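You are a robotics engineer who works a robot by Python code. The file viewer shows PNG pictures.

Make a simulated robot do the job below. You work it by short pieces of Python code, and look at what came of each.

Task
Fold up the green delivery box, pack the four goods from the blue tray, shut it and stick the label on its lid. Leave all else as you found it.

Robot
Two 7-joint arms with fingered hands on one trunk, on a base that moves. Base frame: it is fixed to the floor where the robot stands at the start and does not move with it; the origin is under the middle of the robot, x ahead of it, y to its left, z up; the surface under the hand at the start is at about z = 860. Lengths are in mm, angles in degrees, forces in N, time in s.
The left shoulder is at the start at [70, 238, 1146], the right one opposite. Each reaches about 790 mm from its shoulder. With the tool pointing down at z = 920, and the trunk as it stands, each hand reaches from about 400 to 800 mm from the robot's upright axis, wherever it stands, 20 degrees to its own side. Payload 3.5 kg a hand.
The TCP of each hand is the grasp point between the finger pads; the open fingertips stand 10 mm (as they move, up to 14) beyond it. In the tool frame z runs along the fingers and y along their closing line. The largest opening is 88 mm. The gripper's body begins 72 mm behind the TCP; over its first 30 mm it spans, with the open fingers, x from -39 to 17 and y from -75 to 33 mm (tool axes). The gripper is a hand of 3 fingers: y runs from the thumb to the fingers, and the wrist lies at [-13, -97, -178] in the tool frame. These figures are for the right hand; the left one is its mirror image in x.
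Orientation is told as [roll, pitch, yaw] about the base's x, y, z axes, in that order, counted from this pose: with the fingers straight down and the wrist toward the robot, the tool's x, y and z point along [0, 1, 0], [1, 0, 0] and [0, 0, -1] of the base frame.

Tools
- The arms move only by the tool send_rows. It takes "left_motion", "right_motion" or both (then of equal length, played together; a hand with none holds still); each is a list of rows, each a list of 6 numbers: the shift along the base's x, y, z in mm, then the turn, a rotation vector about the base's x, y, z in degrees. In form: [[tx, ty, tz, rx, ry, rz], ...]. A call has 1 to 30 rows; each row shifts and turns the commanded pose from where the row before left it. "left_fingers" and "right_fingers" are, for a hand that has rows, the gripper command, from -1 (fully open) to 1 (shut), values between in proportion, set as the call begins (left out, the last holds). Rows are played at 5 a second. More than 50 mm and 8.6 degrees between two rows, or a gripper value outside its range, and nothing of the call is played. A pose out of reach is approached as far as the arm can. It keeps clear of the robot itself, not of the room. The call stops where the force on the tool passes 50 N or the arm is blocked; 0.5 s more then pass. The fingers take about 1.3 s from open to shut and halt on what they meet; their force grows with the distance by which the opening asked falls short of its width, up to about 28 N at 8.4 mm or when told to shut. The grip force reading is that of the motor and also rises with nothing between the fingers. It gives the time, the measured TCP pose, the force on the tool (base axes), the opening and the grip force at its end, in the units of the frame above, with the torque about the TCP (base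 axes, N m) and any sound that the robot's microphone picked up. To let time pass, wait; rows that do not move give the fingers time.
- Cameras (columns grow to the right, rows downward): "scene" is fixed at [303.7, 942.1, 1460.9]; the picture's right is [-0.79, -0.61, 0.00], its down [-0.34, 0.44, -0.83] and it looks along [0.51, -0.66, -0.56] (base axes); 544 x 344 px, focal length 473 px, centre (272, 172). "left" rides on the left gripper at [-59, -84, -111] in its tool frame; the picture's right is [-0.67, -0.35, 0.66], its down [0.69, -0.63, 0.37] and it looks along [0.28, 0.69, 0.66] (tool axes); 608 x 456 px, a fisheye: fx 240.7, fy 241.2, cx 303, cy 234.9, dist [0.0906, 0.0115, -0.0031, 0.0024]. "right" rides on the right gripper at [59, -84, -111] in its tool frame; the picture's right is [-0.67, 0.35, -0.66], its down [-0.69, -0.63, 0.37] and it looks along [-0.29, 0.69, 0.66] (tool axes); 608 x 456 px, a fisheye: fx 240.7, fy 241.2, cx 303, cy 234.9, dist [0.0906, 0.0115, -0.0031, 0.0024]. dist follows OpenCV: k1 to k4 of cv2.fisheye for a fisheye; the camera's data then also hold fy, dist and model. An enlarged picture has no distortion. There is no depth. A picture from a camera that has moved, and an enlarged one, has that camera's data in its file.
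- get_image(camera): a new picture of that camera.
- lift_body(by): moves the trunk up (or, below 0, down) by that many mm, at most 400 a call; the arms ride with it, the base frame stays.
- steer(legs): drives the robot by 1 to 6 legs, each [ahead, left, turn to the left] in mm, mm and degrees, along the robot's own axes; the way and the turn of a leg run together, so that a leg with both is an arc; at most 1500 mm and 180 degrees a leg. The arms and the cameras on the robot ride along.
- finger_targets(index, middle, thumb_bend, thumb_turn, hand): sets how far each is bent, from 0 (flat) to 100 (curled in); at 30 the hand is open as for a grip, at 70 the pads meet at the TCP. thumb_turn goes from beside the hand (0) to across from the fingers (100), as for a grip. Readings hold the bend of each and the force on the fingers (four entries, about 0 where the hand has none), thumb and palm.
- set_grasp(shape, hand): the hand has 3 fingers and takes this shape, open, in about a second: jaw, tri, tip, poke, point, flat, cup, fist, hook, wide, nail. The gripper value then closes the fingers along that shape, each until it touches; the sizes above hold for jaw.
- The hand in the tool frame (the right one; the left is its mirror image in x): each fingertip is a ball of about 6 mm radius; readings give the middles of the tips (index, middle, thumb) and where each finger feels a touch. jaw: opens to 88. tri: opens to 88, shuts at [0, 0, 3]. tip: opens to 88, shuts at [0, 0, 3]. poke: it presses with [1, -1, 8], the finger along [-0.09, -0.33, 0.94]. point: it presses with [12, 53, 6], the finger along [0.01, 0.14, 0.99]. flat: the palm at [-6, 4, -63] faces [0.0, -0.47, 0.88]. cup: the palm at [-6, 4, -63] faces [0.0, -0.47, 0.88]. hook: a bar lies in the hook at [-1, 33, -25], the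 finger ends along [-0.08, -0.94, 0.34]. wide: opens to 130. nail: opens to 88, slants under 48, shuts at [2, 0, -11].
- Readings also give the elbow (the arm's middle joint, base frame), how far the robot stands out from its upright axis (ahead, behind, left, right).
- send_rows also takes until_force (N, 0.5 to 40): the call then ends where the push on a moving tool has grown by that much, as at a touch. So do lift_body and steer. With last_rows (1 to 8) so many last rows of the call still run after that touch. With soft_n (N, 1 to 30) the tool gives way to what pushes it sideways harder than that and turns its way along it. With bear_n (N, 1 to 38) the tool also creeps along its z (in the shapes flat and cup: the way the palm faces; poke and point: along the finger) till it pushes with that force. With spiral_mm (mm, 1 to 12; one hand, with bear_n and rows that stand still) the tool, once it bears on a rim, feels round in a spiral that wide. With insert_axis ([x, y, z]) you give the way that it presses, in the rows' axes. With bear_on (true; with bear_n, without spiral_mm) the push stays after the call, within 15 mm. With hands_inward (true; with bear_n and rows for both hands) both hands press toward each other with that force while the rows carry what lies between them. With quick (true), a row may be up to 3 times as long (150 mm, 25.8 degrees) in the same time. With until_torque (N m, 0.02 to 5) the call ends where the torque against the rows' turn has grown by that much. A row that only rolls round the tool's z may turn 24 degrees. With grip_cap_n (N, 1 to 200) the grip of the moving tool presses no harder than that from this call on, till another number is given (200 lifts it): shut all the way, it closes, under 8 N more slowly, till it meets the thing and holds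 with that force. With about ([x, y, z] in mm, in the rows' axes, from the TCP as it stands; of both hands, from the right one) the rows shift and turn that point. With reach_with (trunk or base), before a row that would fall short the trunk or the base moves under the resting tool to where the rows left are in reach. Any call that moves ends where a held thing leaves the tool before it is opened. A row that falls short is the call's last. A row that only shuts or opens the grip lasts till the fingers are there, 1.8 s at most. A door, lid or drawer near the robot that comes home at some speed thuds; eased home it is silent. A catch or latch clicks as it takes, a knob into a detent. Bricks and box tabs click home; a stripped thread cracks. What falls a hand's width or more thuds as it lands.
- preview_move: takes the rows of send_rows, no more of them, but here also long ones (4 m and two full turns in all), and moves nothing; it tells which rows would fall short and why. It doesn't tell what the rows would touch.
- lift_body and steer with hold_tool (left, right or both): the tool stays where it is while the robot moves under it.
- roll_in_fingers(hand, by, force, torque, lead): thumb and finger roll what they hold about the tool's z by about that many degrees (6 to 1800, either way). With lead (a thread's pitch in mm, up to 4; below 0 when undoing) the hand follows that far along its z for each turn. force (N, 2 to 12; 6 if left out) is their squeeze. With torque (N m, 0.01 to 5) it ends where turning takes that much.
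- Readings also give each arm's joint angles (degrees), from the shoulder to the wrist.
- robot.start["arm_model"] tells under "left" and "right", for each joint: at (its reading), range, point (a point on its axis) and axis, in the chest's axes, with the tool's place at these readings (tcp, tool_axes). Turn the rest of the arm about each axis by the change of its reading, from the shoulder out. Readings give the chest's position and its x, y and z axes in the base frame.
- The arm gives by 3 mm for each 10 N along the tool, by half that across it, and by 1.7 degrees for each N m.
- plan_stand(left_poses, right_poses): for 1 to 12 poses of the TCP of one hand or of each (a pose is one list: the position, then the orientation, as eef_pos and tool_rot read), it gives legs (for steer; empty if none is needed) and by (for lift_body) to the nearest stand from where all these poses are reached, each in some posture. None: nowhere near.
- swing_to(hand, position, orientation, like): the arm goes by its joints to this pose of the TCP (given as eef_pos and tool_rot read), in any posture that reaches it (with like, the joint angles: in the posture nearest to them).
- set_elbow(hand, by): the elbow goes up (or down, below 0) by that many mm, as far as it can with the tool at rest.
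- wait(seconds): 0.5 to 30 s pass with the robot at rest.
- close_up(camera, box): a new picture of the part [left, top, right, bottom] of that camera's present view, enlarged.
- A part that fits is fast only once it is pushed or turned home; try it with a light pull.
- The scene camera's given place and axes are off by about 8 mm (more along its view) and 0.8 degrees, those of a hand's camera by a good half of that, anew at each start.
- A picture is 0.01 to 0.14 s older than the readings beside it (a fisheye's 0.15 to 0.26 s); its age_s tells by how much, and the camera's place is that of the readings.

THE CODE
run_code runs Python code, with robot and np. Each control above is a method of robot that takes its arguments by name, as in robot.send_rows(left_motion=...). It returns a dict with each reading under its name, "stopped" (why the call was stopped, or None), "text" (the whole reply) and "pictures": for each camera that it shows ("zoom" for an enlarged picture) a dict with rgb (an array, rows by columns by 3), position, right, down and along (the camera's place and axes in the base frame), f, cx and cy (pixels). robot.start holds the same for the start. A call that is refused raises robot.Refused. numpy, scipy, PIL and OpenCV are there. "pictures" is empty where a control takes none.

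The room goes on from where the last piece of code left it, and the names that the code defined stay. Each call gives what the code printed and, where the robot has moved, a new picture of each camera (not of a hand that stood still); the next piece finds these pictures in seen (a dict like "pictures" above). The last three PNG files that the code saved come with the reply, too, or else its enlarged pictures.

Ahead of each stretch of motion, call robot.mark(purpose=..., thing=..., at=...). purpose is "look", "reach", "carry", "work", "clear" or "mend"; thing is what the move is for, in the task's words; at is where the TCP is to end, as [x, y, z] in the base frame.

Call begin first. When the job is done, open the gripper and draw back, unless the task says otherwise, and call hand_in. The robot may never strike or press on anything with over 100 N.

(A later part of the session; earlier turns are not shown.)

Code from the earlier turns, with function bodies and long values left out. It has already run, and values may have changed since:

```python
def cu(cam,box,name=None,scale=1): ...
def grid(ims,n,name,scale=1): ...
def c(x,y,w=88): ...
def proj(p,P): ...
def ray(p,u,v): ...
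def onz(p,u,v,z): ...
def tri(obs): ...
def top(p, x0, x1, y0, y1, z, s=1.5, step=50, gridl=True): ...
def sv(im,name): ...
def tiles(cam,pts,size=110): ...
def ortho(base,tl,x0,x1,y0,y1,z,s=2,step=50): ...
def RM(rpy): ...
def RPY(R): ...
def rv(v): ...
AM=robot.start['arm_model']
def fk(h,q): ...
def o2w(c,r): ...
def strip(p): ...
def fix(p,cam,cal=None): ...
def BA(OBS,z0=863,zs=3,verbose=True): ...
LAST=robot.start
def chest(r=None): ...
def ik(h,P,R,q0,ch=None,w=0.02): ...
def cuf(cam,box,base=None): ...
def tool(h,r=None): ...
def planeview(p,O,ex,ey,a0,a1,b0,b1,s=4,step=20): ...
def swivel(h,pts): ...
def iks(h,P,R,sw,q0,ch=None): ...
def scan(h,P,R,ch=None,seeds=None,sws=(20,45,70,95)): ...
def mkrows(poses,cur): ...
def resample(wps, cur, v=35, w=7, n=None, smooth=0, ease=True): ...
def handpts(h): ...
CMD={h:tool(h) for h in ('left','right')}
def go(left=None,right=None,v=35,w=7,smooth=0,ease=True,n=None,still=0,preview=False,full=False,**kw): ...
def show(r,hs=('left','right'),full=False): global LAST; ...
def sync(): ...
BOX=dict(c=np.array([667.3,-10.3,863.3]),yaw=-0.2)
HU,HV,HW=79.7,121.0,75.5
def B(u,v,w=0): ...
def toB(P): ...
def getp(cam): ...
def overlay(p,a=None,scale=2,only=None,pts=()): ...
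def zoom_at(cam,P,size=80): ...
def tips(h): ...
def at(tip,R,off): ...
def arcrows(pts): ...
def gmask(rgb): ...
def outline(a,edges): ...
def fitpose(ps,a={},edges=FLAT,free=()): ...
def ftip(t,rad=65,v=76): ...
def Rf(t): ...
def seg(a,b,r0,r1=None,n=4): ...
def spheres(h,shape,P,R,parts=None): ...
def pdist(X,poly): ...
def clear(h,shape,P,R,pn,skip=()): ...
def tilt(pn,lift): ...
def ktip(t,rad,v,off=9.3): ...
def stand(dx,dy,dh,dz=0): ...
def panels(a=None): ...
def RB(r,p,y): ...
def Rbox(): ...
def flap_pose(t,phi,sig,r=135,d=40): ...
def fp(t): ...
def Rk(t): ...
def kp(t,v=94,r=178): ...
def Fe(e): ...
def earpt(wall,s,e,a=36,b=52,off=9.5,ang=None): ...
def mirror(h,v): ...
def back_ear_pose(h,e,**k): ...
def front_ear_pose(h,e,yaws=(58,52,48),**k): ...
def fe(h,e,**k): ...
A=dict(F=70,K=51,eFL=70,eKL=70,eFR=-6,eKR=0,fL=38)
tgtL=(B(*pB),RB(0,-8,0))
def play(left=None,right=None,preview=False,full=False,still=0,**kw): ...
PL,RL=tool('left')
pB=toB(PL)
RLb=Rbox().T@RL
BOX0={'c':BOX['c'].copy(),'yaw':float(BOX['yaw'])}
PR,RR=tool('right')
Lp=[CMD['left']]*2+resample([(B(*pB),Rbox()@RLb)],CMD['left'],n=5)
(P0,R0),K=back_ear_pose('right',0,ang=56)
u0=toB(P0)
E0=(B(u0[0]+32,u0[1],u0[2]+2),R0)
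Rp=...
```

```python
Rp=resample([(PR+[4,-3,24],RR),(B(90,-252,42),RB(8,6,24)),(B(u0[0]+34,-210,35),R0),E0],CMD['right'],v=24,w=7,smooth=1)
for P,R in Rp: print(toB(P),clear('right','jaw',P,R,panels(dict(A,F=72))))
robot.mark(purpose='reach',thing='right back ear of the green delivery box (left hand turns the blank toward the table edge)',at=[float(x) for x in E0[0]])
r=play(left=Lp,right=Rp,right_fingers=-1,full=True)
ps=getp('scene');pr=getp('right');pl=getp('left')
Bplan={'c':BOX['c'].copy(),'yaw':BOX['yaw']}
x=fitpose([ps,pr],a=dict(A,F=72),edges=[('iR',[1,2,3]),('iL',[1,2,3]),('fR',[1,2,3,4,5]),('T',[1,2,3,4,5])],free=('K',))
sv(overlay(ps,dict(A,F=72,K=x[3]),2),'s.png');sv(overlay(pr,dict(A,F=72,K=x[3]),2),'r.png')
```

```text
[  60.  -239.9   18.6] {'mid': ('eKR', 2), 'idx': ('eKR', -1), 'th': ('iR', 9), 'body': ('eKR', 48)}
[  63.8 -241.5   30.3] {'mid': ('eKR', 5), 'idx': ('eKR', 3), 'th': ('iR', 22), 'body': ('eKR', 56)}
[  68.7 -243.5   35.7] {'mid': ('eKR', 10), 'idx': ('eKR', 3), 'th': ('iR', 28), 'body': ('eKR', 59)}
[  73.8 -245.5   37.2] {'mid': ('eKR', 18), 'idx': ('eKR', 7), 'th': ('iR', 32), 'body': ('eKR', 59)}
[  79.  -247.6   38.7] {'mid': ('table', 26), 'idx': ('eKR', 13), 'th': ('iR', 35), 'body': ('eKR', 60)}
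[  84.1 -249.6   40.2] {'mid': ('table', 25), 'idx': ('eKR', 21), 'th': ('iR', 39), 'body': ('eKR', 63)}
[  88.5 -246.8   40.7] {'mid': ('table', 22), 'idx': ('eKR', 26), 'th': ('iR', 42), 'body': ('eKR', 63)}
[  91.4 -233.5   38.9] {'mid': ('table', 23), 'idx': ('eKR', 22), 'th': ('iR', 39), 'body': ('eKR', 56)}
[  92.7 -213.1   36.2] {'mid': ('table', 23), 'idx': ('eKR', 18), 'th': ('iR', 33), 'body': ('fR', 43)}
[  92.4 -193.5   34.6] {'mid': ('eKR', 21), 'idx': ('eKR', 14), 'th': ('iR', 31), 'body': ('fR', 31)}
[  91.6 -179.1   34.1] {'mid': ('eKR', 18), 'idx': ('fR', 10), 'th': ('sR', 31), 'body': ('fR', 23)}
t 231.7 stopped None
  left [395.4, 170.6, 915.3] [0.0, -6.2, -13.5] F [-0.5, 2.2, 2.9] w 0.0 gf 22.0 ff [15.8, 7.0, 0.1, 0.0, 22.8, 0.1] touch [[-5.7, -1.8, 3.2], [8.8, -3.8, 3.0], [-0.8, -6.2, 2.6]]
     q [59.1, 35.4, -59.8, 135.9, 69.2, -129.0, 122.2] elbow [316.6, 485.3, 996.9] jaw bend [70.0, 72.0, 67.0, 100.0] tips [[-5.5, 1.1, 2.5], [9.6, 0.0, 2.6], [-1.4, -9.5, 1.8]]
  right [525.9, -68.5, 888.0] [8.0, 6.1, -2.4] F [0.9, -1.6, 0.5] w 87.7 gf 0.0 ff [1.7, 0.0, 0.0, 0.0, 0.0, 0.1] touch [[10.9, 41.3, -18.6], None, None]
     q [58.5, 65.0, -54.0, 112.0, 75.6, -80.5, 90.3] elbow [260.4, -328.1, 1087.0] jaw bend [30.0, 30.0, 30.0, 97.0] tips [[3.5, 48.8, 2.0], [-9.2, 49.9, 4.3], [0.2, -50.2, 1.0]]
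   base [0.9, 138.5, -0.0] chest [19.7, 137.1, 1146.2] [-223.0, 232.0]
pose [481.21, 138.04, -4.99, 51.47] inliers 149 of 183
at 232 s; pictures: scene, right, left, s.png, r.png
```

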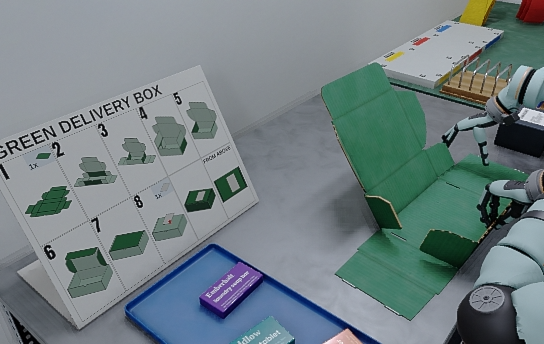

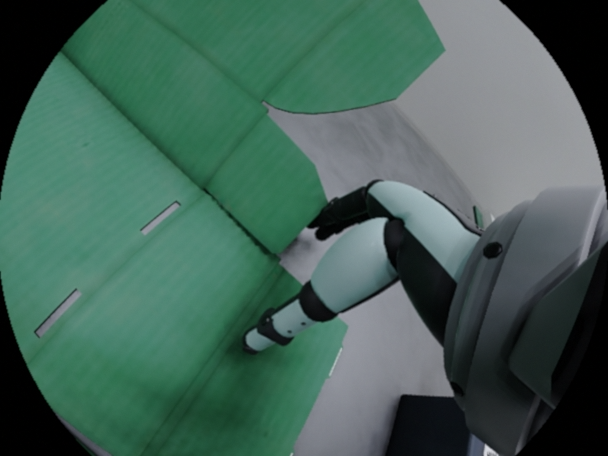

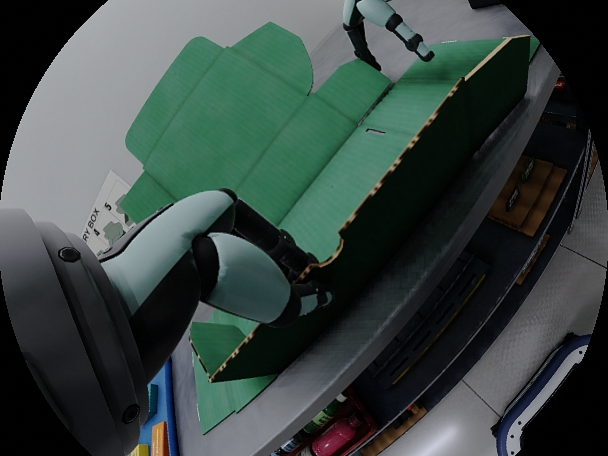

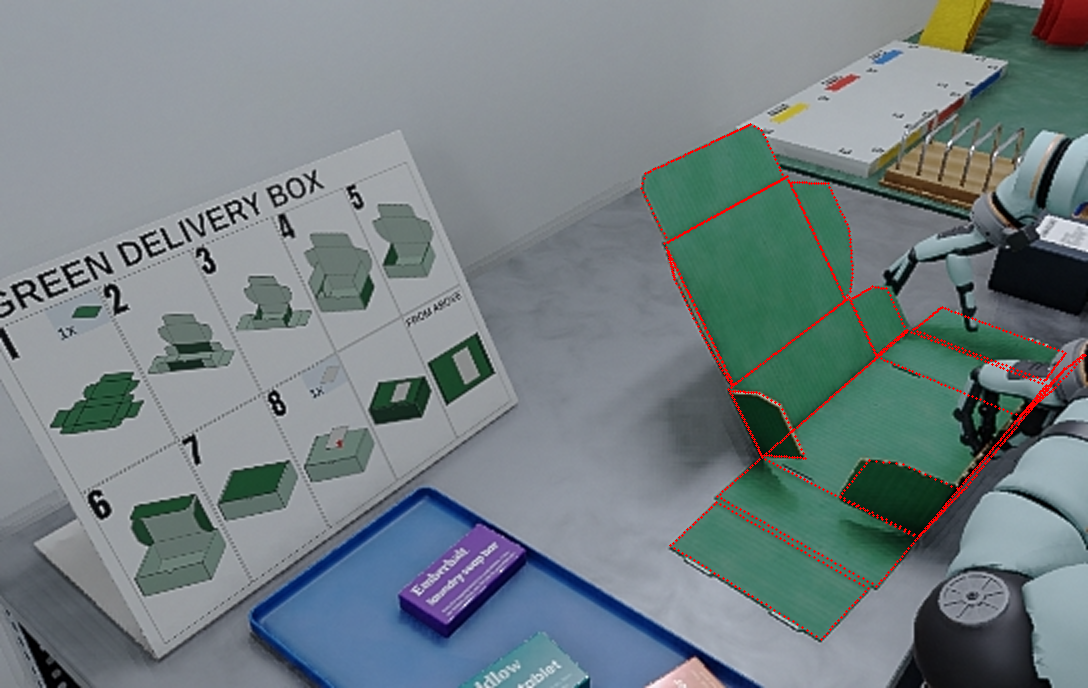

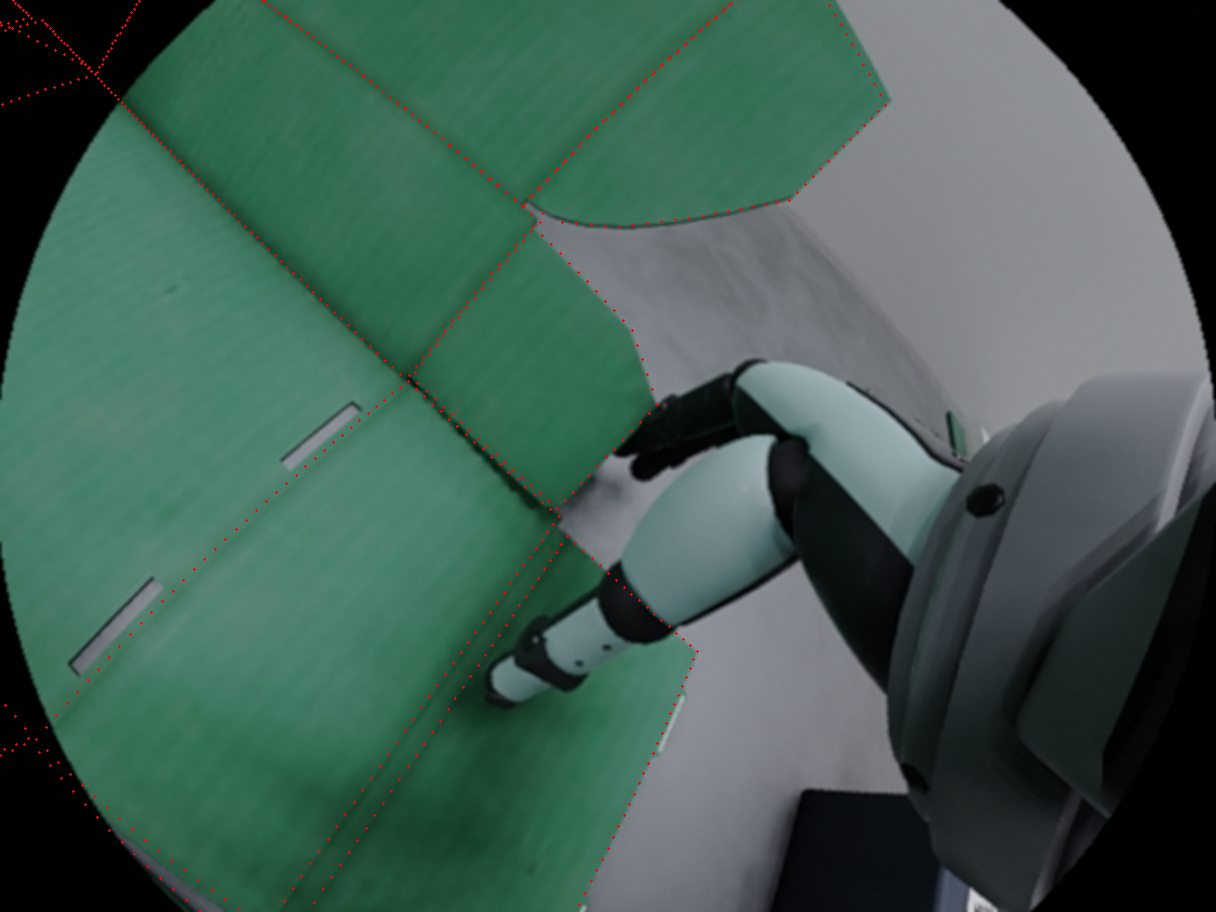

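```python
PL,RL=tool('left');tl=tips('left');piv=(tl[:2].mean(0)+tl[2])/2;pivB=toB(piv);print('pivot',piv,pivB,'F',np.degrees(np.arctan2(pivB[2],-pivB[0]-HU)))
def setyaw(y,piv=piv,pivB=pivB):
    BOX['yaw']=y;c=piv-rv([0,0,y])@pivB;BOX['c']=np.array([c[0],c[1],863.3])
y0=float(BOX['yaw'])
PR,RR=tool('right');print(toB(PR),clear('right','jaw',PR,RR,panels(dict(A,F=72))))
Rr=RR
wp=[];
for y,u,v in ((y0,82,-213),(y0-2,88,-198),(y0-3,80,-180),(-10.5,72,-180),(-14,71,-180)):
    setyaw(y);R_=RB(8,6,12);P_=B(u,v,33);wp.append((P_,R_));print(y,P_,clear('right','jaw',P_,R_,panels(dict(A,F=72,K=52))))
print(BOX,B(-73.3,-278.7))
setyaw(y0)
```

```text
pivot [391.3 172.4 913.2] [-92.6  26.4  49.9] F 75.49913533208525
[  62.5 -201.9   24.7] {'mid': ('table', 6), 'idx': ('eKR', 0), 'th': ('iR', 27), 'body': ('eKR', 35)}
-4.991603569772639 [544.4 -81.3 896.3] {'mid': ('table', 14), 'idx': ('eKR', 13), 'th': ('iR', 35), 'body': ('eKR', 42)}
-6.991603569772639 [543.2 -72.3 896.3] {'mid': ('table', 14), 'idx': ('eKR', 16), 'th': ('iR', 35), 'body': ('fR', 36)}
-7.991603569772639 [533.5 -56.  896.3] {'mid': ('eKR', 12), 'idx': ('eKR', 6), 'th': ('sR', 35), 'body': ('fR', 29)}
-10.5 [515.5 -60.5 896.3] {'mid': ('eKR', 6), 'idx': ('eKR', -2), 'th': ('sR', 35), 'body': ('eKR', 30)}
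-14 [500.1 -67.5 896.3] {'mid': ('eKR', 5), 'idx': ('eKR', -3), 'th': ('sR', 35), 'body': ('eKR', 30)}
{'c': array([474.7, 124.4, 863.3]), 'yaw': -14} [ 336.2 -128.3  863.3]
at 232 s; pictures: none, as the robot has not moved
```

```python
sync()
wp=[]
for y,u,v in ((y0,82,-211),(y0-1.5,87,-197),(y0-2.5,80,-180),(-10.5,71,-179),(-13,70,-179)):
    setyaw(y);wp.append((B(u,v,33),RB(8,6,12)))
Rp=resample(wp,CMD['right'],v=12,w=5,smooth=1)
Lp=resample([(CMD['left'][0]+[0,0,1.2],CMD['left'][1])],CMD['left'],n=2)
robot.mark(purpose='work',thing='green delivery box (turn it by its right back ear)',at=[float(x) for x in wp[-1][0]])
r=play(left=Lp,right=Rp,full=True)
ps=getp('scene');pr=getp('right')
EDG=[('iR',[1,2,3]),('iL',[1,2,3]),('fR',[1,2,3,4,5]),('T',[1,2,3,4,5])]
x=fitpose([ps,pr],a=dict(A,F=75),edges=EDG,free=('K',))
sv(overlay(ps,dict(A,F=75,K=x[3]),2),'s.png');sv(overlay(pr,dict(A,F=75,K=x[3]),2),'r.png')
```

```text
t 234.4 stopped None
  left [396.3, 170.1, 916.0] [0.1, -5.9, -14.0] F [-0.9, 0.4, 1.4] w 0.0 gf 21.8 ff [14.3, 9.0, 0.0, 0.0, 23.5, 0.0] touch [[-5.6, -2.7, 3.0], [10.5, -3.2, 4.0], [-0.1, -5.3, 2.3]]
     q [59.3, 35.5, -59.6, 135.8, 69.2, -128.4, 121.4] elbow [314.5, 482.7, 1004.1] jaw bend [70.0, 72.0, 69.0, 100.0] tips [[-5.5, 1.1, 2.5], [9.3, -1.6, 3.5], [0.4, -8.9, 2.9]]
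  right [503.4, -64.9, 895.7] [8.1, 6.0, -0.6] F [1.6, -0.6, 0.2] w 86.1 gf 0.1 ff [1.1, 0.0, 0.0, 0.1, 0.0, 0.1] touch [[9.7, 35.1, -27.0], None, None]
     q [58.1, 67.4, -53.7, 117.4, 76.3, -81.5, 92.2] elbow [256.5, -332.2, 1091.6] jaw bend [32.0, 30.0, 30.0, 97.0] tips [[3.5, 48.8, 2.0], [-9.2, 49.9, 4.3], [0.2, -50.2, 1.0]]
   base [0.9, 138.5, -0.0] chest [19.6, 136.8, 1146.2] [-223.0, 232.0]
pose [479.22, 136.74, -6.35, 73.5] inliers 149 of 186
at 235 s; pictures: scene, right, s.png, r.png
```

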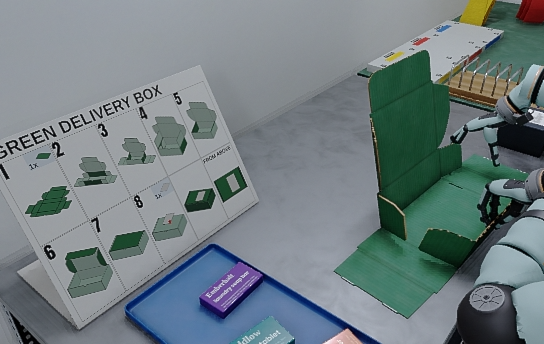

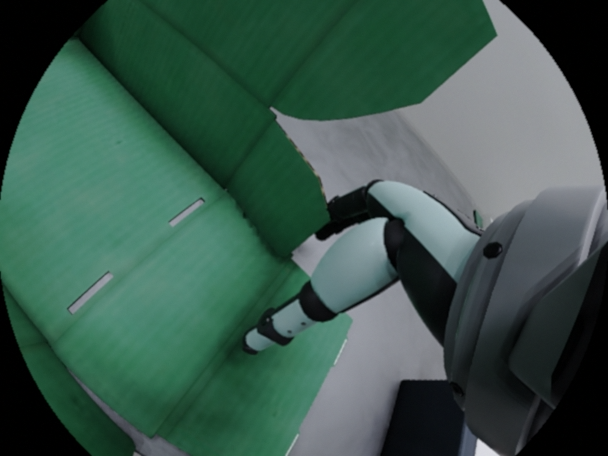

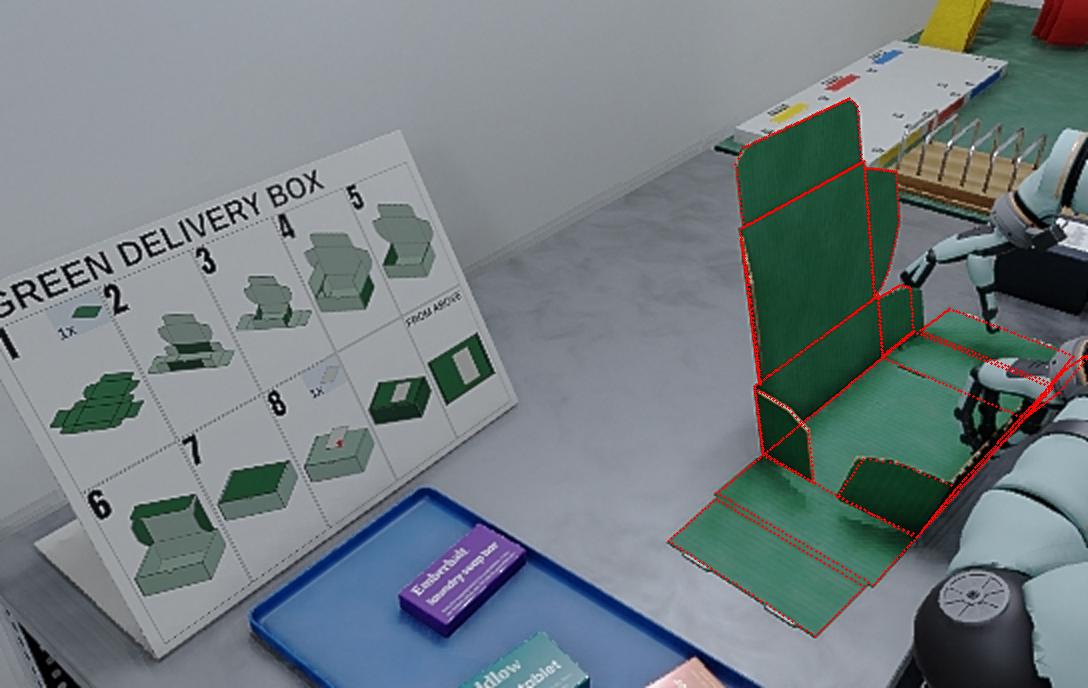

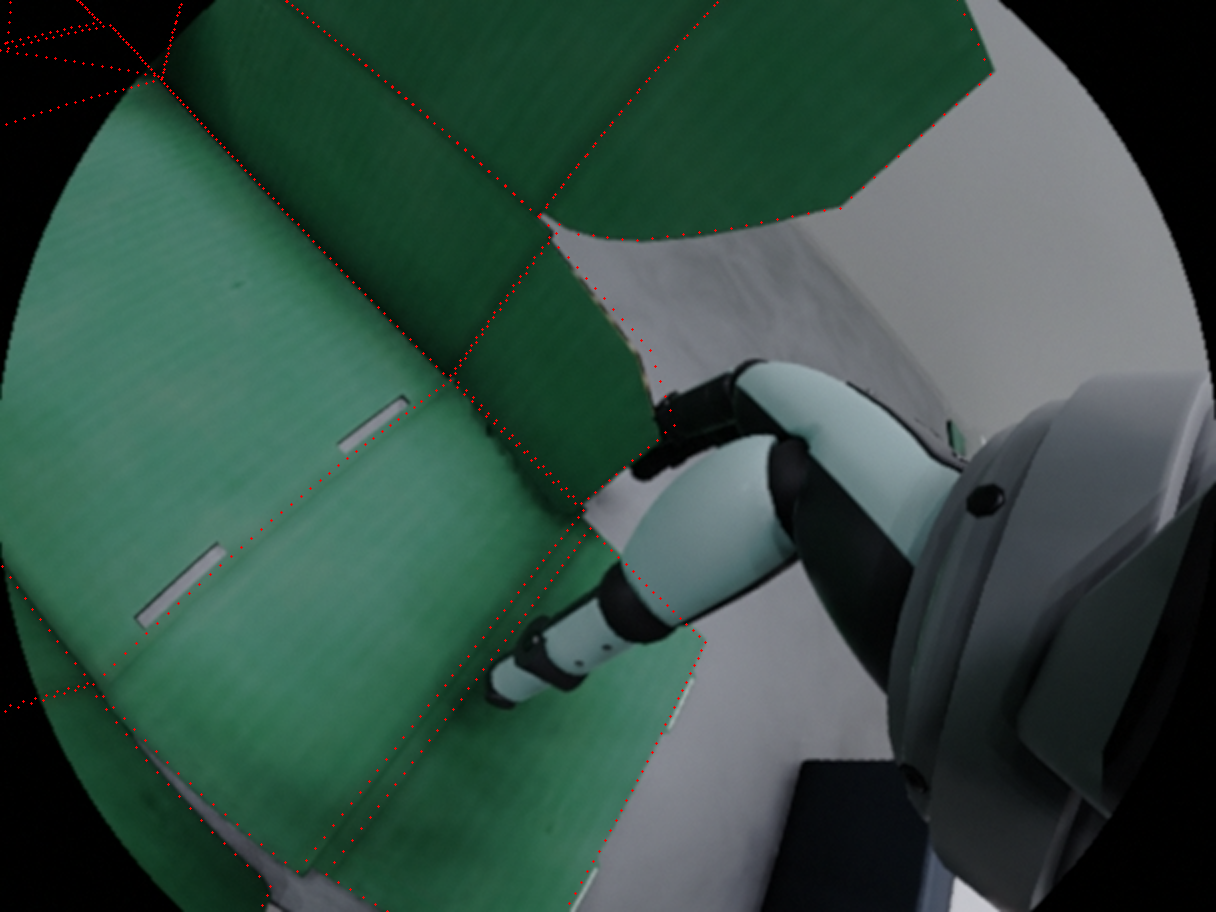

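```python
PR,RR=tool('right');print(toB(PR),RPY(Rbox().T@RR))
wp=[]
for e in (8,20,35,50,65,80,95,110,125,141):
    ang=np.interp(e,[0,20,50,141],[73,76,74,60])
    (P,R),K=back_ear_pose('right',e,ang=ang);wp.append((P,R))
    print(e,round(K),toB(P),RPY(Rbox().T@R),clear('right','jaw',P,R,panels(dict(A,F=75,K=K,eKR=max(e,0)))))
print(tips('left'))
```

```text
[  46.3 -197.7   32.4] [8.1 6.  5.8]
8 74 [  44.9 -181.5   46.2] [ 7.3  5.5 12.8] {'mid': ('eKR', 5), 'idx': ('eKR', -1), 'th': ('sR', 48), 'body': ('fR', 26)}
20 76 [  33.6 -184.4   47.9] [ 6.3  4.7 14. ] {'mid': ('eKR', 8), 'idx': ('eKR', -1), 'th': ('sR', 49), 'body': ('eKR', 31)}
35 75 [  22.3 -184.9   49.6] [ 5.1  3.7 15.5] {'mid': ('eKR', 13), 'idx': ('eKR', 1), 'th': ('sR', 49), 'body': ('eKR', 32)}
50 74 [  12.1 -178.6   52.3] [ 3.8  2.7 17. ] {'mid': ('eKR', 15), 'idx': ('eKR', 1), 'th': ('sR', 51), 'body': ('eKR', 32)}
65 72 [   5.2 -169.6   55.4] [ 2.8  1.7 18.5] {'mid': ('eKR', 15), 'idx': ('eKR', 1), 'th': ('eFR', 50), 'body': ('eKR', 34)}
80 69 [   1.5 -158.5   58. ] [ 2.2  0.7 19.9] {'mid': ('eKR', 15), 'idx': ('eKR', 2), 'th': ('eFR', 46), 'body': ('eKR', 36)}
95 67 [   1.1 -146.1   59.2] [ 1.6 -0.9 21.3] {'mid': ('eKR', 14), 'idx': ('eKR', 2), 'th': ('eFR', 45), 'body': ('eKR', 39)}
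110 65 [   4.  -133.4   58.1] [ 1.  -3.6 22.7] {'mid': ('eKR', 11), 'idx': ('eKR', 2), 'th': ('eFR', 46), 'body': ('eKR', 44)}
125 62 [  10.3 -121.3   55.2] [ 0.4 -6.2 24.1] {'mid': ('eKR', 8), 'idx': ('eKR', 2), 'th': ('sR', 46), 'body': ('eKR', 49)}
141 60 [  19.9 -109.5   50.8] [-0. -8. 25.] {'mid': ('eKR', 4), 'idx': ('eKR', 2), 'th': ('sR', 40), 'body': ('eKR', 55)}
[[396.  164.9 912.7]
 [397.4 179.9 913.9]
 [388.  173.3 913.2]]
at 235 s; pictures: none, as the robot has not moved
```

```python
back=[back_ear_pose('right',e,ang=a_)[0] for e,a_ in ((120,60),(100,60),(80,60),(62,60))]
Rp=resample(wp[:-1]+[back_ear_pose('right',139,ang=60)[0]],CMD['right'],v=13,w=6,smooth=1)
Rp+= [Rp[-1]]*2+resample(back,Rp[-1],v=18,w=7)
Lp=[(CMD['left'][0]+[0,0,-1.8],CMD['left'][1])]
print(len(Rp))
robot.mark(purpose='work',thing='right back ear of the green delivery box',at=[float(x) for x in Rp[-1][0]])
r=play(left=Lp,right=Rp,full=True)
ps=getp('scene');pr=getp('right');pl=getp('left')
x=fitpose([ps,pr],a=dict(A,F=75,K=60),edges=EDG,free=('K',))
A.update(F=75,K=x[3],eKR=68)
sv(overlay(ps,A,2),'s.png');sv(overlay(pr,A,2),'r.png')
```

```text
19
t 239.0 stopped None
  left [396.3, 169.9, 915.6] [0.1, -6.0, -14.0] F [-0.9, -0.3, 4.2] w 0.0 gf 22.1 ff [15.1, 7.8, 0.0, 0.0, 23.1, 0.1] touch [[-4.8, -1.9, 3.5], [11.3, -3.0, 3.9], [1.1, -5.1, 1.5]]
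     q [59.2, 35.5, -59.7, 135.7, 68.9, -128.2, 121.3] elbow [314.5, 482.7, 1004.1] jaw bend [71.0, 71.0, 68.0, 100.0] tips [[-5.3, 2.1, 2.7], [10.9, 0.2, 4.1], [-0.3, -7.8, 2.4]]
  right [475.6, -37.7, 923.6] [3.3, 1.8, 12.0] F [0.4, -0.2, 0.6] w 87.9 gf 0.1 ff [0.0, 0.0, 0.0, 0.0, 0.0, 0.0] touch None
     q [60.5, 68.0, -53.5, 125.9, 76.2, -84.0, 86.7] elbow [259.1, -332.9, 1102.1] jaw bend [30.0, 30.0, 30.0, 97.0] tips [[5.3, 50.3, 1.5], [-9.8, 49.6, 3.9], [0.2, -50.2, 1.0]]
   base [0.9, 138.5, -0.0] chest [19.3, 136.7, 1145.8] [-223.0, 232.0]
pose [479.03, 136.52, -6.58, 54.74] inliers 163 of 224
at 239 s; pictures: scene, right, s.png, r.png
```

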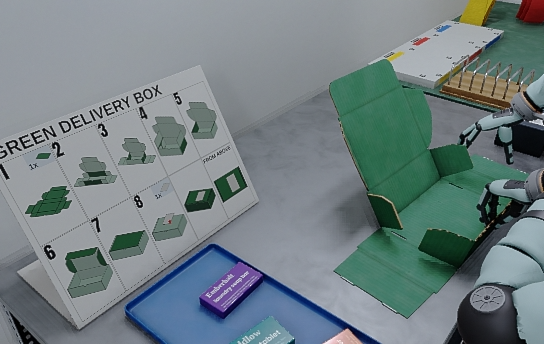

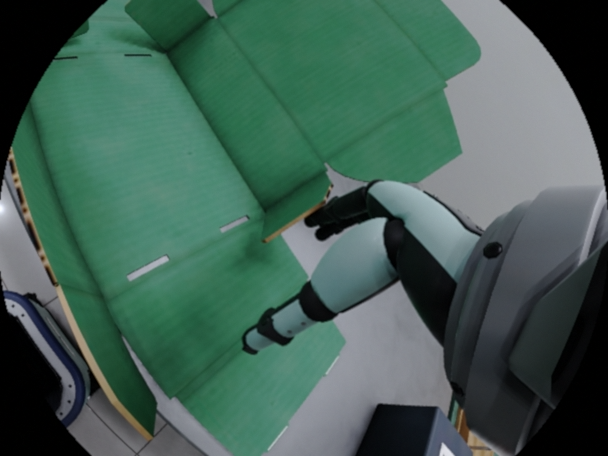

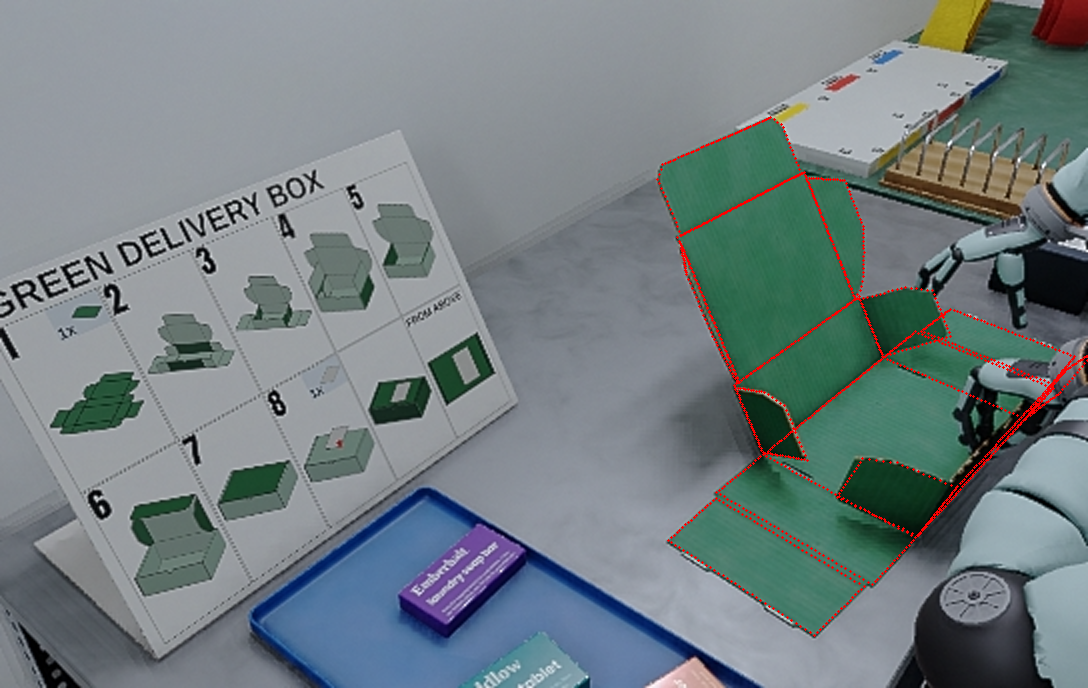

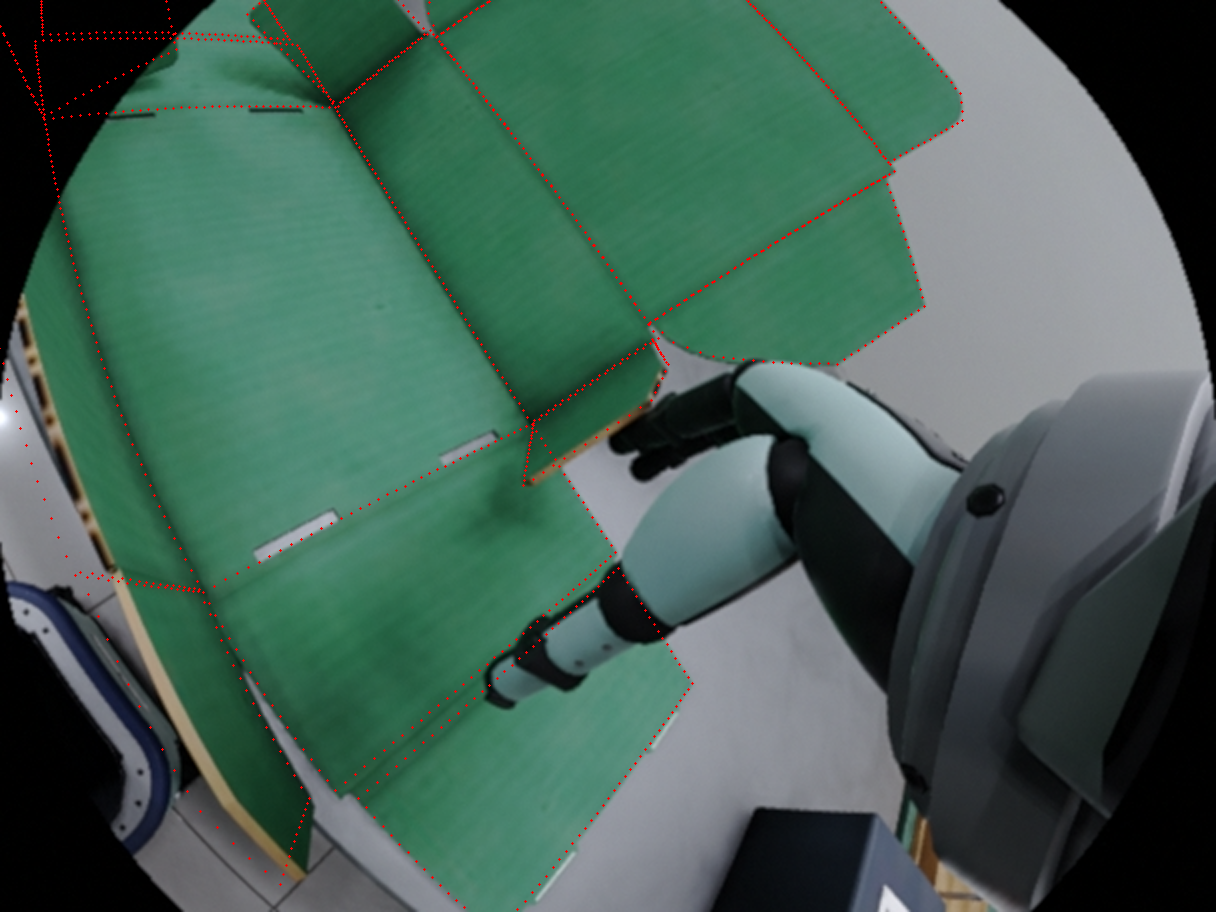

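```python
# front wall top corner (ear root) in right cam: px in 2x picture (118,571); ear top corners (232,803),(303,878)
for F in (76,78,80,82,84):
    pn=panels(dict(A,F=F,eFR=-3));print(F,((proj(pr,pn['F'][3])+.5)*2).round(),((proj(pr,pn['eFR'][3])+.5)*2).round(),((proj(pr,pn['eFR'][2])+.5)*2).round())
tl=tips('left');piv=(tl[:2].mean(0)+tl[2])/2;pivB=toB(piv);print(piv,pivB)
for e in (-28,-10,0,30,60,90,120,140):
    P,R=fe('right',e,ang=80);print(e,toB(P),RPY(Rbox().T@R),toB(P+R@[5,36,2]),clear('right','jaw60',P,R,panels(dict(A,F=80,eFR=max(e,-4)))))
```

```text
76 [ 81. 572.] [216. 802.] [298. 873.]
78 [ 92. 565.] [226. 795.] [305. 868.]
80 [104. 558.] [236. 788.] [312. 863.]
82 [116. 551.] [246. 781.] [319. 858.]
84 [129. 545.] [256. 774.] [326. 853.]
[393.6 172.4 912.9] [-89.   25.9  49.6]
-28 [ -93.6 -135.8   34.9] [-0. -4. 48.] [ -72.5 -106.3   32.4] {'mid': ('F', 13), 'idx': ('F', 4), 'th': ('eFR', 6), 'body': ('F', 20)}
-10 [ -79.4 -143.9   37.4] [-0. -4. 48.] [ -58.3 -114.4   34.9] {'mid': ('sR', 24), 'idx': ('F', 18), 'th': ('eFR', -5), 'body': ('F', 33)}
0 [ -70.7 -146.3   39. ] [-0. -4. 48.] [ -49.5 -116.8   36.4] {'mid': ('sR', 26), 'idx': ('F', 27), 'th': ('eFR', -8), 'body': ('eFR', 40)}
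30 [ -44.1 -143.8   44. ] [ 0.  -4.4 48.7] [ -23.3 -114.1   41.7] {'mid': ('sR', 31), 'idx': ('base', 34), 'th': ('eFR', -7), 'body': ('eFR', 44)}
60 [ -22.3 -128.    48.2] [-0.  -4.9 49.3] [ -1.8 -98.   46.2] {'mid': ('eKR', 35), 'idx': ('base', 38), 'th': ('eFR', -3), 'body': ('eKR', 42)}
90 [ -11.1 -103.    50.5] [ 0.  -5.3 50. ] [  9.1 -72.7  48.8] {'mid': ('base', 38), 'idx': ('base', 41), 'th': ('eFR', 1), 'body': ('eFR', 46)}
120 [-12.7 -76.3  50.4] [ 0.  -5.8 48.7] [  8.2 -46.5  49. ] {'mid': ('base', 38), 'idx': ('eFR', 38), 'th': ('eFR', 2), 'body': ('eFR', 48)}
140 [-21.3 -60.6  48.9] [ 0. -6. 48.] [ -0.1 -31.1  47.7] {'mid': ('base', 37), 'idx': ('base', 40), 'th': ('eFR', 2), 'body': ('eFR', 52)}
at 239 s; pictures: none, as the robot has not moved
```

```python
A.update(F=80,eFR=-3)
def hh(sl,PL,RL,sr,PR,RR):
    a=np.vstack(list(spheres('left',sl,PL,RL).values()));b=np.vstack(list(spheres('right',sr,PR,RR).values()))
    return round(float((np.linalg.norm(a[:,None,:3]-b[None,:,:3],axis=2)-a[:,None,3]-b[None,:,3]).min()))
y0=float(BOX['yaw']);sync_r=tool('right');CMD['right']=sync_r
wp=[(B(-8,-173,74),RB(2,0,28)),(B(-52,-160,90),RB(0,-3,42)),(B(-88,-139,82),RB(0,-4,48)),(B(-92,-135,40),RB(0,-4,48))]
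Rp=resample(wp,CMD['right'],v=24,w=7,smooth=1)
for P,R in Rp: print(toB(P),clear('right','jaw60',P,R,panels(A)),hh('jaw60',*tool('left'),'jaw60',P,R))
def setyaw(y,piv=piv,pivB=pivB):
    BOX['yaw']=y;c=piv-rv([0,0,y])@pivB;BOX['c']=np.array([c[0],c[1],863.3])
setyaw(-13.5);Pt=(B(-97.5,-135,40),RB(0,-4,48));print(clear('right','jaw60',*Pt,panels(A)),BOX,B(-73.3,-278.7))
print([hh('jaw60',*tool('left'),'jaw60',*fe('right',e,ang=80)) for e in (0,60,120,140)])
setyaw(y0)
play(right=Rp+resample([Pt],Rp[-1],n=4),preview=True)
```

```text
[   5.4 -173.1   66.4] {'mid': ('eKR', 13), 'idx': ('eKR', 0), 'th': ('eFR', 58), 'body': ('eKR', 39)} 143
[ -11.2 -171.    74.4] {'mid': ('eKR', 13), 'idx': ('eKR', 13), 'th': ('eFR', 45), 'body': ('eKR', 51)} 138
[ -31.7 -165.9   82.5] {'mid': ('eKR', 30), 'idx': ('eKR', 38), 'th': ('eFR', 30), 'body': ('eKR', 66)} 132
[ -52.7 -158.1   86.9] {'mid': ('eKR', 51), 'idx': ('eFR', 57), 'th': ('eFR', 17), 'body': ('eKR', 83)} 121
[ -72.  -148.3   84. ] {'mid': ('eFR', 44), 'idx': ('F', 35), 'th': ('eFR', 8), 'body': ('F', 75)} 103
[ -85.3 -140.1   72.1] {'mid': ('F', 28), 'idx': ('F', 19), 'th': ('eFR', 9), 'body': ('F', 57)} 93
[ -90.6 -136.4   54.8] {'mid': ('F', 20), 'idx': ('F', 11), 'th': ('eFR', 11), 'body': ('F', 39)} 91
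[ -92. -135.   40.] {'mid': ('F', 16), 'idx': ('F', 7), 'th': ('eFR', 9), 'body': ('F', 26)} 92
{'mid': ('F', 10), 'idx': ('F', 1), 'th': ('eFR', 13), 'body': ('F', 23)} {'c': array([474.1, 126.5, 863.3]), 'yaw': -13.5} [ 337.7 -127.4  863.3]
[96, 99, 63, 47]
12 rows: right hand would fall short: row 10, 11 (row 10: joint 4 at its end (1 is at the shoulder); short by 6.0 mm and 2.0 degrees; the last pose is in reach with the trunk moved by 50.0 mm; with reach_with the robot looks for a place from which the rows are in reach)
right fingertips at the last pose, as now bent (base frame): [[387.0, 52.0, 905.0], [396.0, 40.0, 903.0], [308.0, -9.0, 899.0]]
at 239 s; pictures: scene
```

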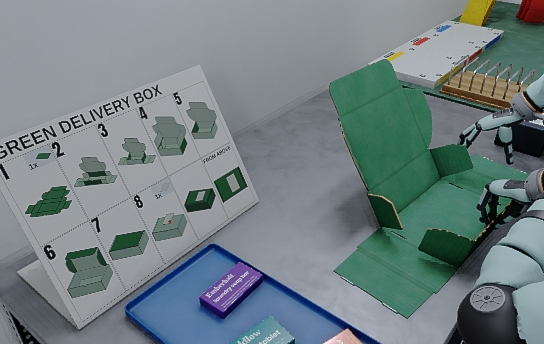

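```python
def fe2(h,e,ang=80,b=52):
    s=1 if h=='left' else -1
    P,K=earpt('F',s,e,a=40,ang=ang,b=b);R=RB(0,np.interp(e,[-28,20,90,140],[9,6,-2,-5]),-s*np.interp(e,[0,90,135],[48,50,48]))
    return at(P,R,[0,-36,2.5])
wp=[(B(-8,-174,74),RB(2,3,28)),(B(-52,-160,90),RB(0,6,42)),(B(-90,-141,82),RB(0,9,48)),(B(-93,-137,38),RB(0,9,48))]
Rp=resample(wp,CMD['right'],v=24,w=7,smooth=1)
for P,R in Rp: print(toB(P),clear('right','jaw60',P,R,panels(A)))
setyaw(-13.5);Pt=(B(-101,-136,38),RB(0,9,48));print(clear('right','jaw60',*Pt,panels(A)))
arc=[fe2('right',e) for e in (-5,15,35,55,75,95,115,138)]
for e,p_ in zip((-5,15,35,55,75,95,115,138),arc): print(e,clear('right','jaw60',*p_,panels(dict(A,eFR=e))))
setyaw(y0)
play(right=Rp+resample([Pt],Rp[-1],n=4)+arc,preview=True)
```

```text
[   6.7 -173.7   65.8] {'mid': ('eKR', 14), 'idx': ('eKR', 0), 'th': ('eFR', 59), 'body': ('eKR', 38)}
[  -7.9 -172.5   73.1] {'mid': ('eKR', 11), 'idx': ('eKR', 9), 'th': ('eFR', 48), 'body': ('eKR', 47)}
[ -25.9 -168.3   80.5] {'mid': ('eKR', 23), 'idx': ('eKR', 29), 'th': ('eFR', 36), 'body': ('eKR', 55)}
[ -44.6 -161.9   85.7] {'mid': ('eKR', 41), 'idx': ('eKR', 50), 'th': ('eFR', 26), 'body': ('eKR', 68)}
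[ -63.3 -154.    86.6] {'mid': ('eFR', 52), 'idx': ('eFR', 43), 'th': ('eFR', 18), 'body': ('eKR', 81)}
[ -79.6 -146.    81.2] {'mid': ('eFR', 33), 'idx': ('F', 24), 'th': ('eFR', 15), 'body': ('F', 67)}
[ -89.  -140.7   68. ] {'mid': ('F', 21), 'idx': ('F', 12), 'th': ('eFR', 13), 'body': ('F', 50)}
[ -92.1 -138.2   51.2] {'mid': ('F', 15), 'idx': ('F', 6), 'th': ('eFR', 10), 'body': ('F', 35)}
[ -93. -137.   38.] {'mid': ('F', 12), 'idx': ('F', 3), 'th': ('eFR', 6), 'body': ('F', 25)}
{'mid': ('F', 4), 'idx': ('F', -5), 'th': ('eFR', 12), 'body': ('F', 19)}
-5 {'mid': ('sR', 11), 'idx': ('base', 13), 'th': ('eFR', -6), 'body': ('F', 34)}
15 {'mid': ('sR', 16), 'idx': ('base', 18), 'th': ('eFR', -6), 'body': ('eFR', 44)}
35 {'mid': ('sR', 21), 'idx': ('base', 24), 'th': ('eFR', -6), 'body': ('eKR', 40)}
55 {'mid': ('base', 26), 'idx': ('base', 29), 'th': ('eFR', -6), 'body': ('eKR', 37)}
75 {'mid': ('base', 31), 'idx': ('base', 34), 'th': ('eFR', -2), 'body': ('eKR', 42)}
95 {'mid': ('base', 34), 'idx': ('base', 37), 'th': ('eFR', 1), 'body': ('eFR', 45)}
115 {'mid': ('base', 36), 'idx': ('eFR', 37), 'th': ('eFR', 2), 'body': ('eFR', 46)}
138 {'mid': ('base', 36), 'idx': ('base', 38), 'th': ('eFR', 2), 'body': ('eFR', 51)}
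21 rows: every row is in reach
right fingertips at the last pose, as now bent (base frame): [[480.0, 105.0, 915.0], [488.0, 93.0, 913.0], [401.0, 44.0, 907.0]]
at 239 s; pictures: scene
```

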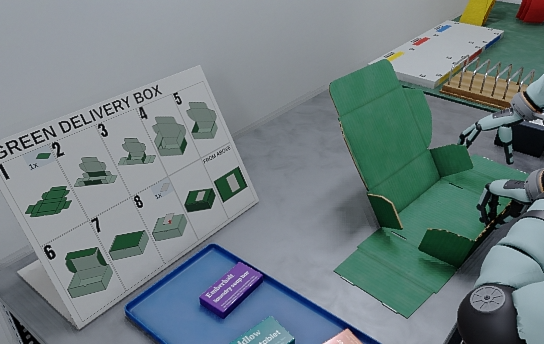

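```python
wp[-1]=(B(-91.5,-137,38),RB(0,9,48))
Rp=resample(wp,CMD['right'],v=24,w=7,smooth=1)
setyaw(-13.5);Pt=(B(-97,-136,38),RB(0,9,48))
n0=len(Rp);Rp=Rp+resample([Pt],Rp[-1],n=4,ease=False)
Lup=(CMD['left'][0]+[0,0,3.4],CMD['left'][1])
Lp=[CMD['left']]*(n0-1)+[Lup]
robot.mark(purpose='work',thing='green delivery box (draw its right end to the table edge)',at=[float(x) for x in Pt[0]])
r=play(left=Lp,right=Rp,right_fingers=-0.36,full=True)
ps=getp('scene');pr=getp('right');pl=getp('left')
x=fitpose([ps],a=A,edges=EDG,free=('K',))
sv(overlay(ps,A,2),'s.png');sv(overlay(pr,A,2),'r.png')
```

```text
t 242.8 stopped None
  left [394.7, 170.8, 918.5] [0.1, -6.0, -14.1] F [-0.4, -0.1, -0.2] w 0.0 gf 22.0 ff [12.8, 10.7, 0.1, 0.0, 23.6, 0.0] touch [[-5.0, -1.7, 3.4], [9.7, -2.2, 4.6], [0.6, -5.0, 1.7]]
     q [59.4, 35.6, -59.5, 136.3, 69.9, -129.0, 121.9] elbow [314.7, 485.3, 1004.6] jaw bend [71.0, 71.0, 68.0, 100.0] tips [[-4.5, 0.6, 2.6], [10.0, 0.4, 4.4], [1.3, -9.3, 2.5]]
  right [349.7, 19.1, 901.8] [-0.2, 9.1, 34.8] F [-0.3, 0.7, 1.5] w 58.4 gf 0.0 ff [0.1, 0.0, 0.1, 0.0, 0.0, 0.0] touch None
     q [62.5, 62.7, -61.8, 143.3, 79.7, -93.0, 86.7] elbow [278.0, -315.8, 1086.6] jaw bend [43.0, 43.0, 44.0, 99.0] tips [[6.5, 34.8, 2.9], [-9.5, 36.3, 4.1], [0.4, -36.0, 1.7]]
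   base [0.9, 138.5, -0.0] chest [19.3, 138.0, 1145.4] [-223.0, 232.0]
pose [473.28, 128.79, -12.44, 53.68] inliers 95 of 128
at 243 s; pictures: scene, right, s.png, r.png
```

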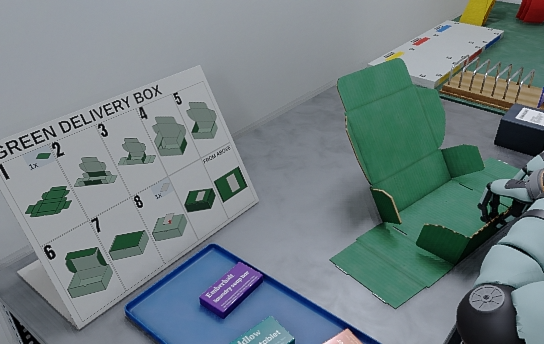

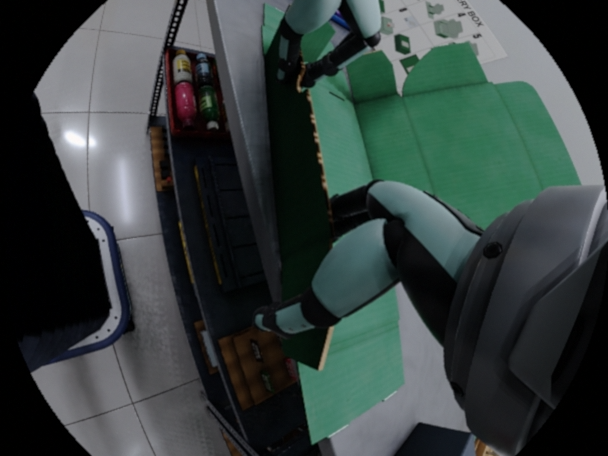

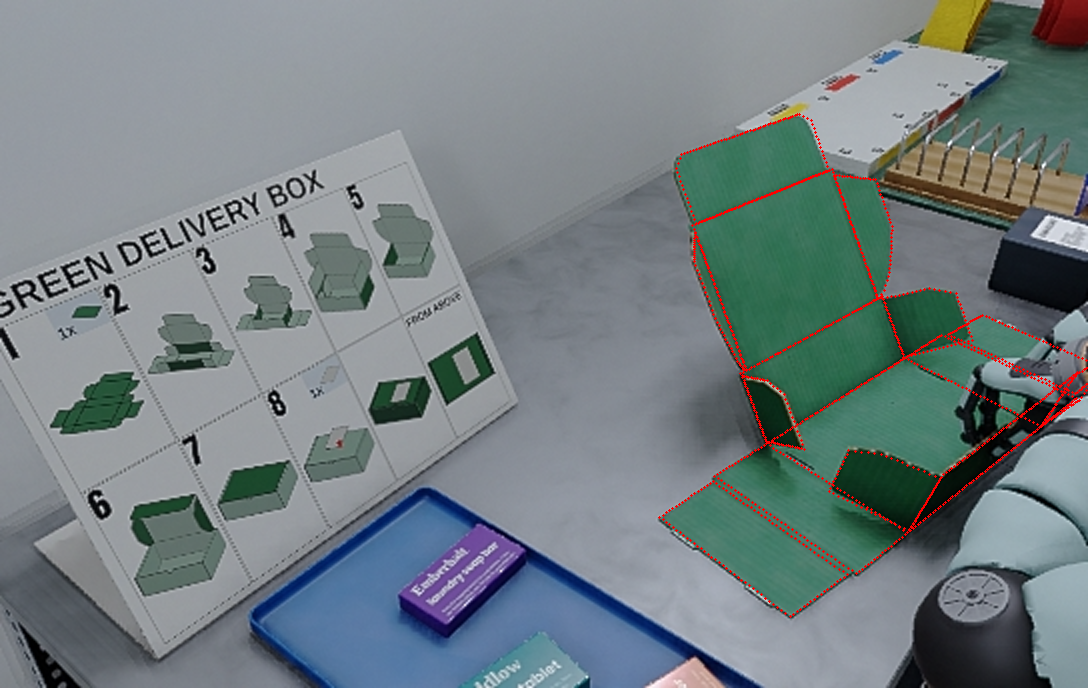

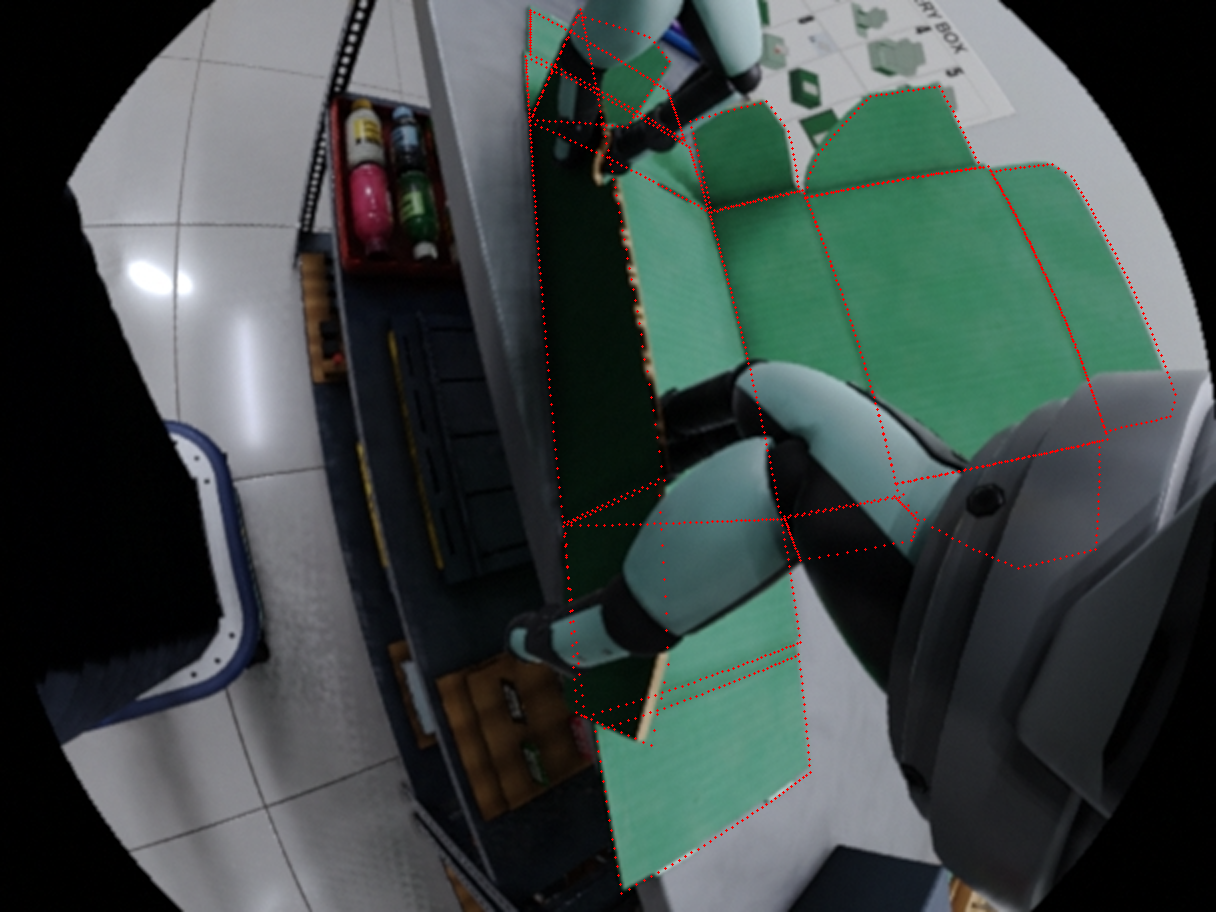

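```python
x=fitpose([ps,pr],a=A,edges=EDG,free=('K',));A['K']=x[3]
arc=[fe2('right',e) for e in (-14,0,15,35,55,75,95,115,128,141)]
Rp=resample(arc,CMD['right'],v=14,w=6,smooth=1)
Rp+=[Rp[-1]]*2+resample([fe2('right',e) for e in (120,100,80,60)],Rp[-1],v=18,w=7)
Lp=resample([(CMD['left'][0]+[0,0,-5.2],CMD['left'][1])],CMD['left'],n=2)
print(len(Rp))
robot.mark(purpose='work',thing='right front ear of the green delivery box',at=[float(x) for x in Rp[-1][0]])
r=play(left=Lp,right=Rp,full=True)
ps=getp('scene');pr=getp('right');pl=getp('left')
A.update(eFR=68)
x=fitpose([ps],a=A,edges=EDG,free=('K',))
sv(overlay(ps,A,2),'s.png');sv(overlay(pr,A,2),'r.png');sv(overlay(pl,A,2),'l.png')
```

```text
pose [472.76, 131.42, -12.32, 54.01] inliers 146 of 266
21
t 247.4 stopped None
  left [394.3, 170.6, 915.1] [-0.1, -6.2, -14.0] F [-0.9, -0.3, 5.7] w 0.0 gf 22.0 ff [13.9, 10.7, 0.0, 0.0, 24.1, 0.0] touch [[-3.8, -2.3, 2.5], [10.0, -1.9, 4.2], [1.6, -5.6, 1.8]]
     q [58.9, 35.5, -59.9, 136.0, 68.6, -128.3, 121.4] elbow [313.7, 485.1, 1000.9] jaw bend [71.0, 71.0, 68.0, 100.0] tips [[-4.6, 1.5, 3.4], [9.9, 0.5, 3.6], [1.3, -9.3, 2.5]]
  right [425.0, 14.7, 909.1] [0.2, 1.4, 37.1] F [-1.2, 0.2, 0.4] w 59.9 gf 0.1 ff [0.0, 0.0, 0.0, 0.0, 0.1, 0.0] touch None
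     q [59.1, 64.3, -55.9, 131.9, 74.4, -77.8, 67.0] elbow [267.1, -323.0, 1085.9] jaw bend [43.0, 43.0, 43.0, 99.0] tips [[4.7, 36.1, 3.1], [-9.5, 36.3, 4.1], [0.1, -36.7, 3.3]]
   base [0.9, 138.5, -0.0] chest [18.1, 137.7, 1146.1] [-223.0, 232.0]
pose [477.6, 132.1, -9.8, 54.01] inliers 98 of 135
at 247 s; pictures: scene, right, left, s.png, r.png, l.png
```

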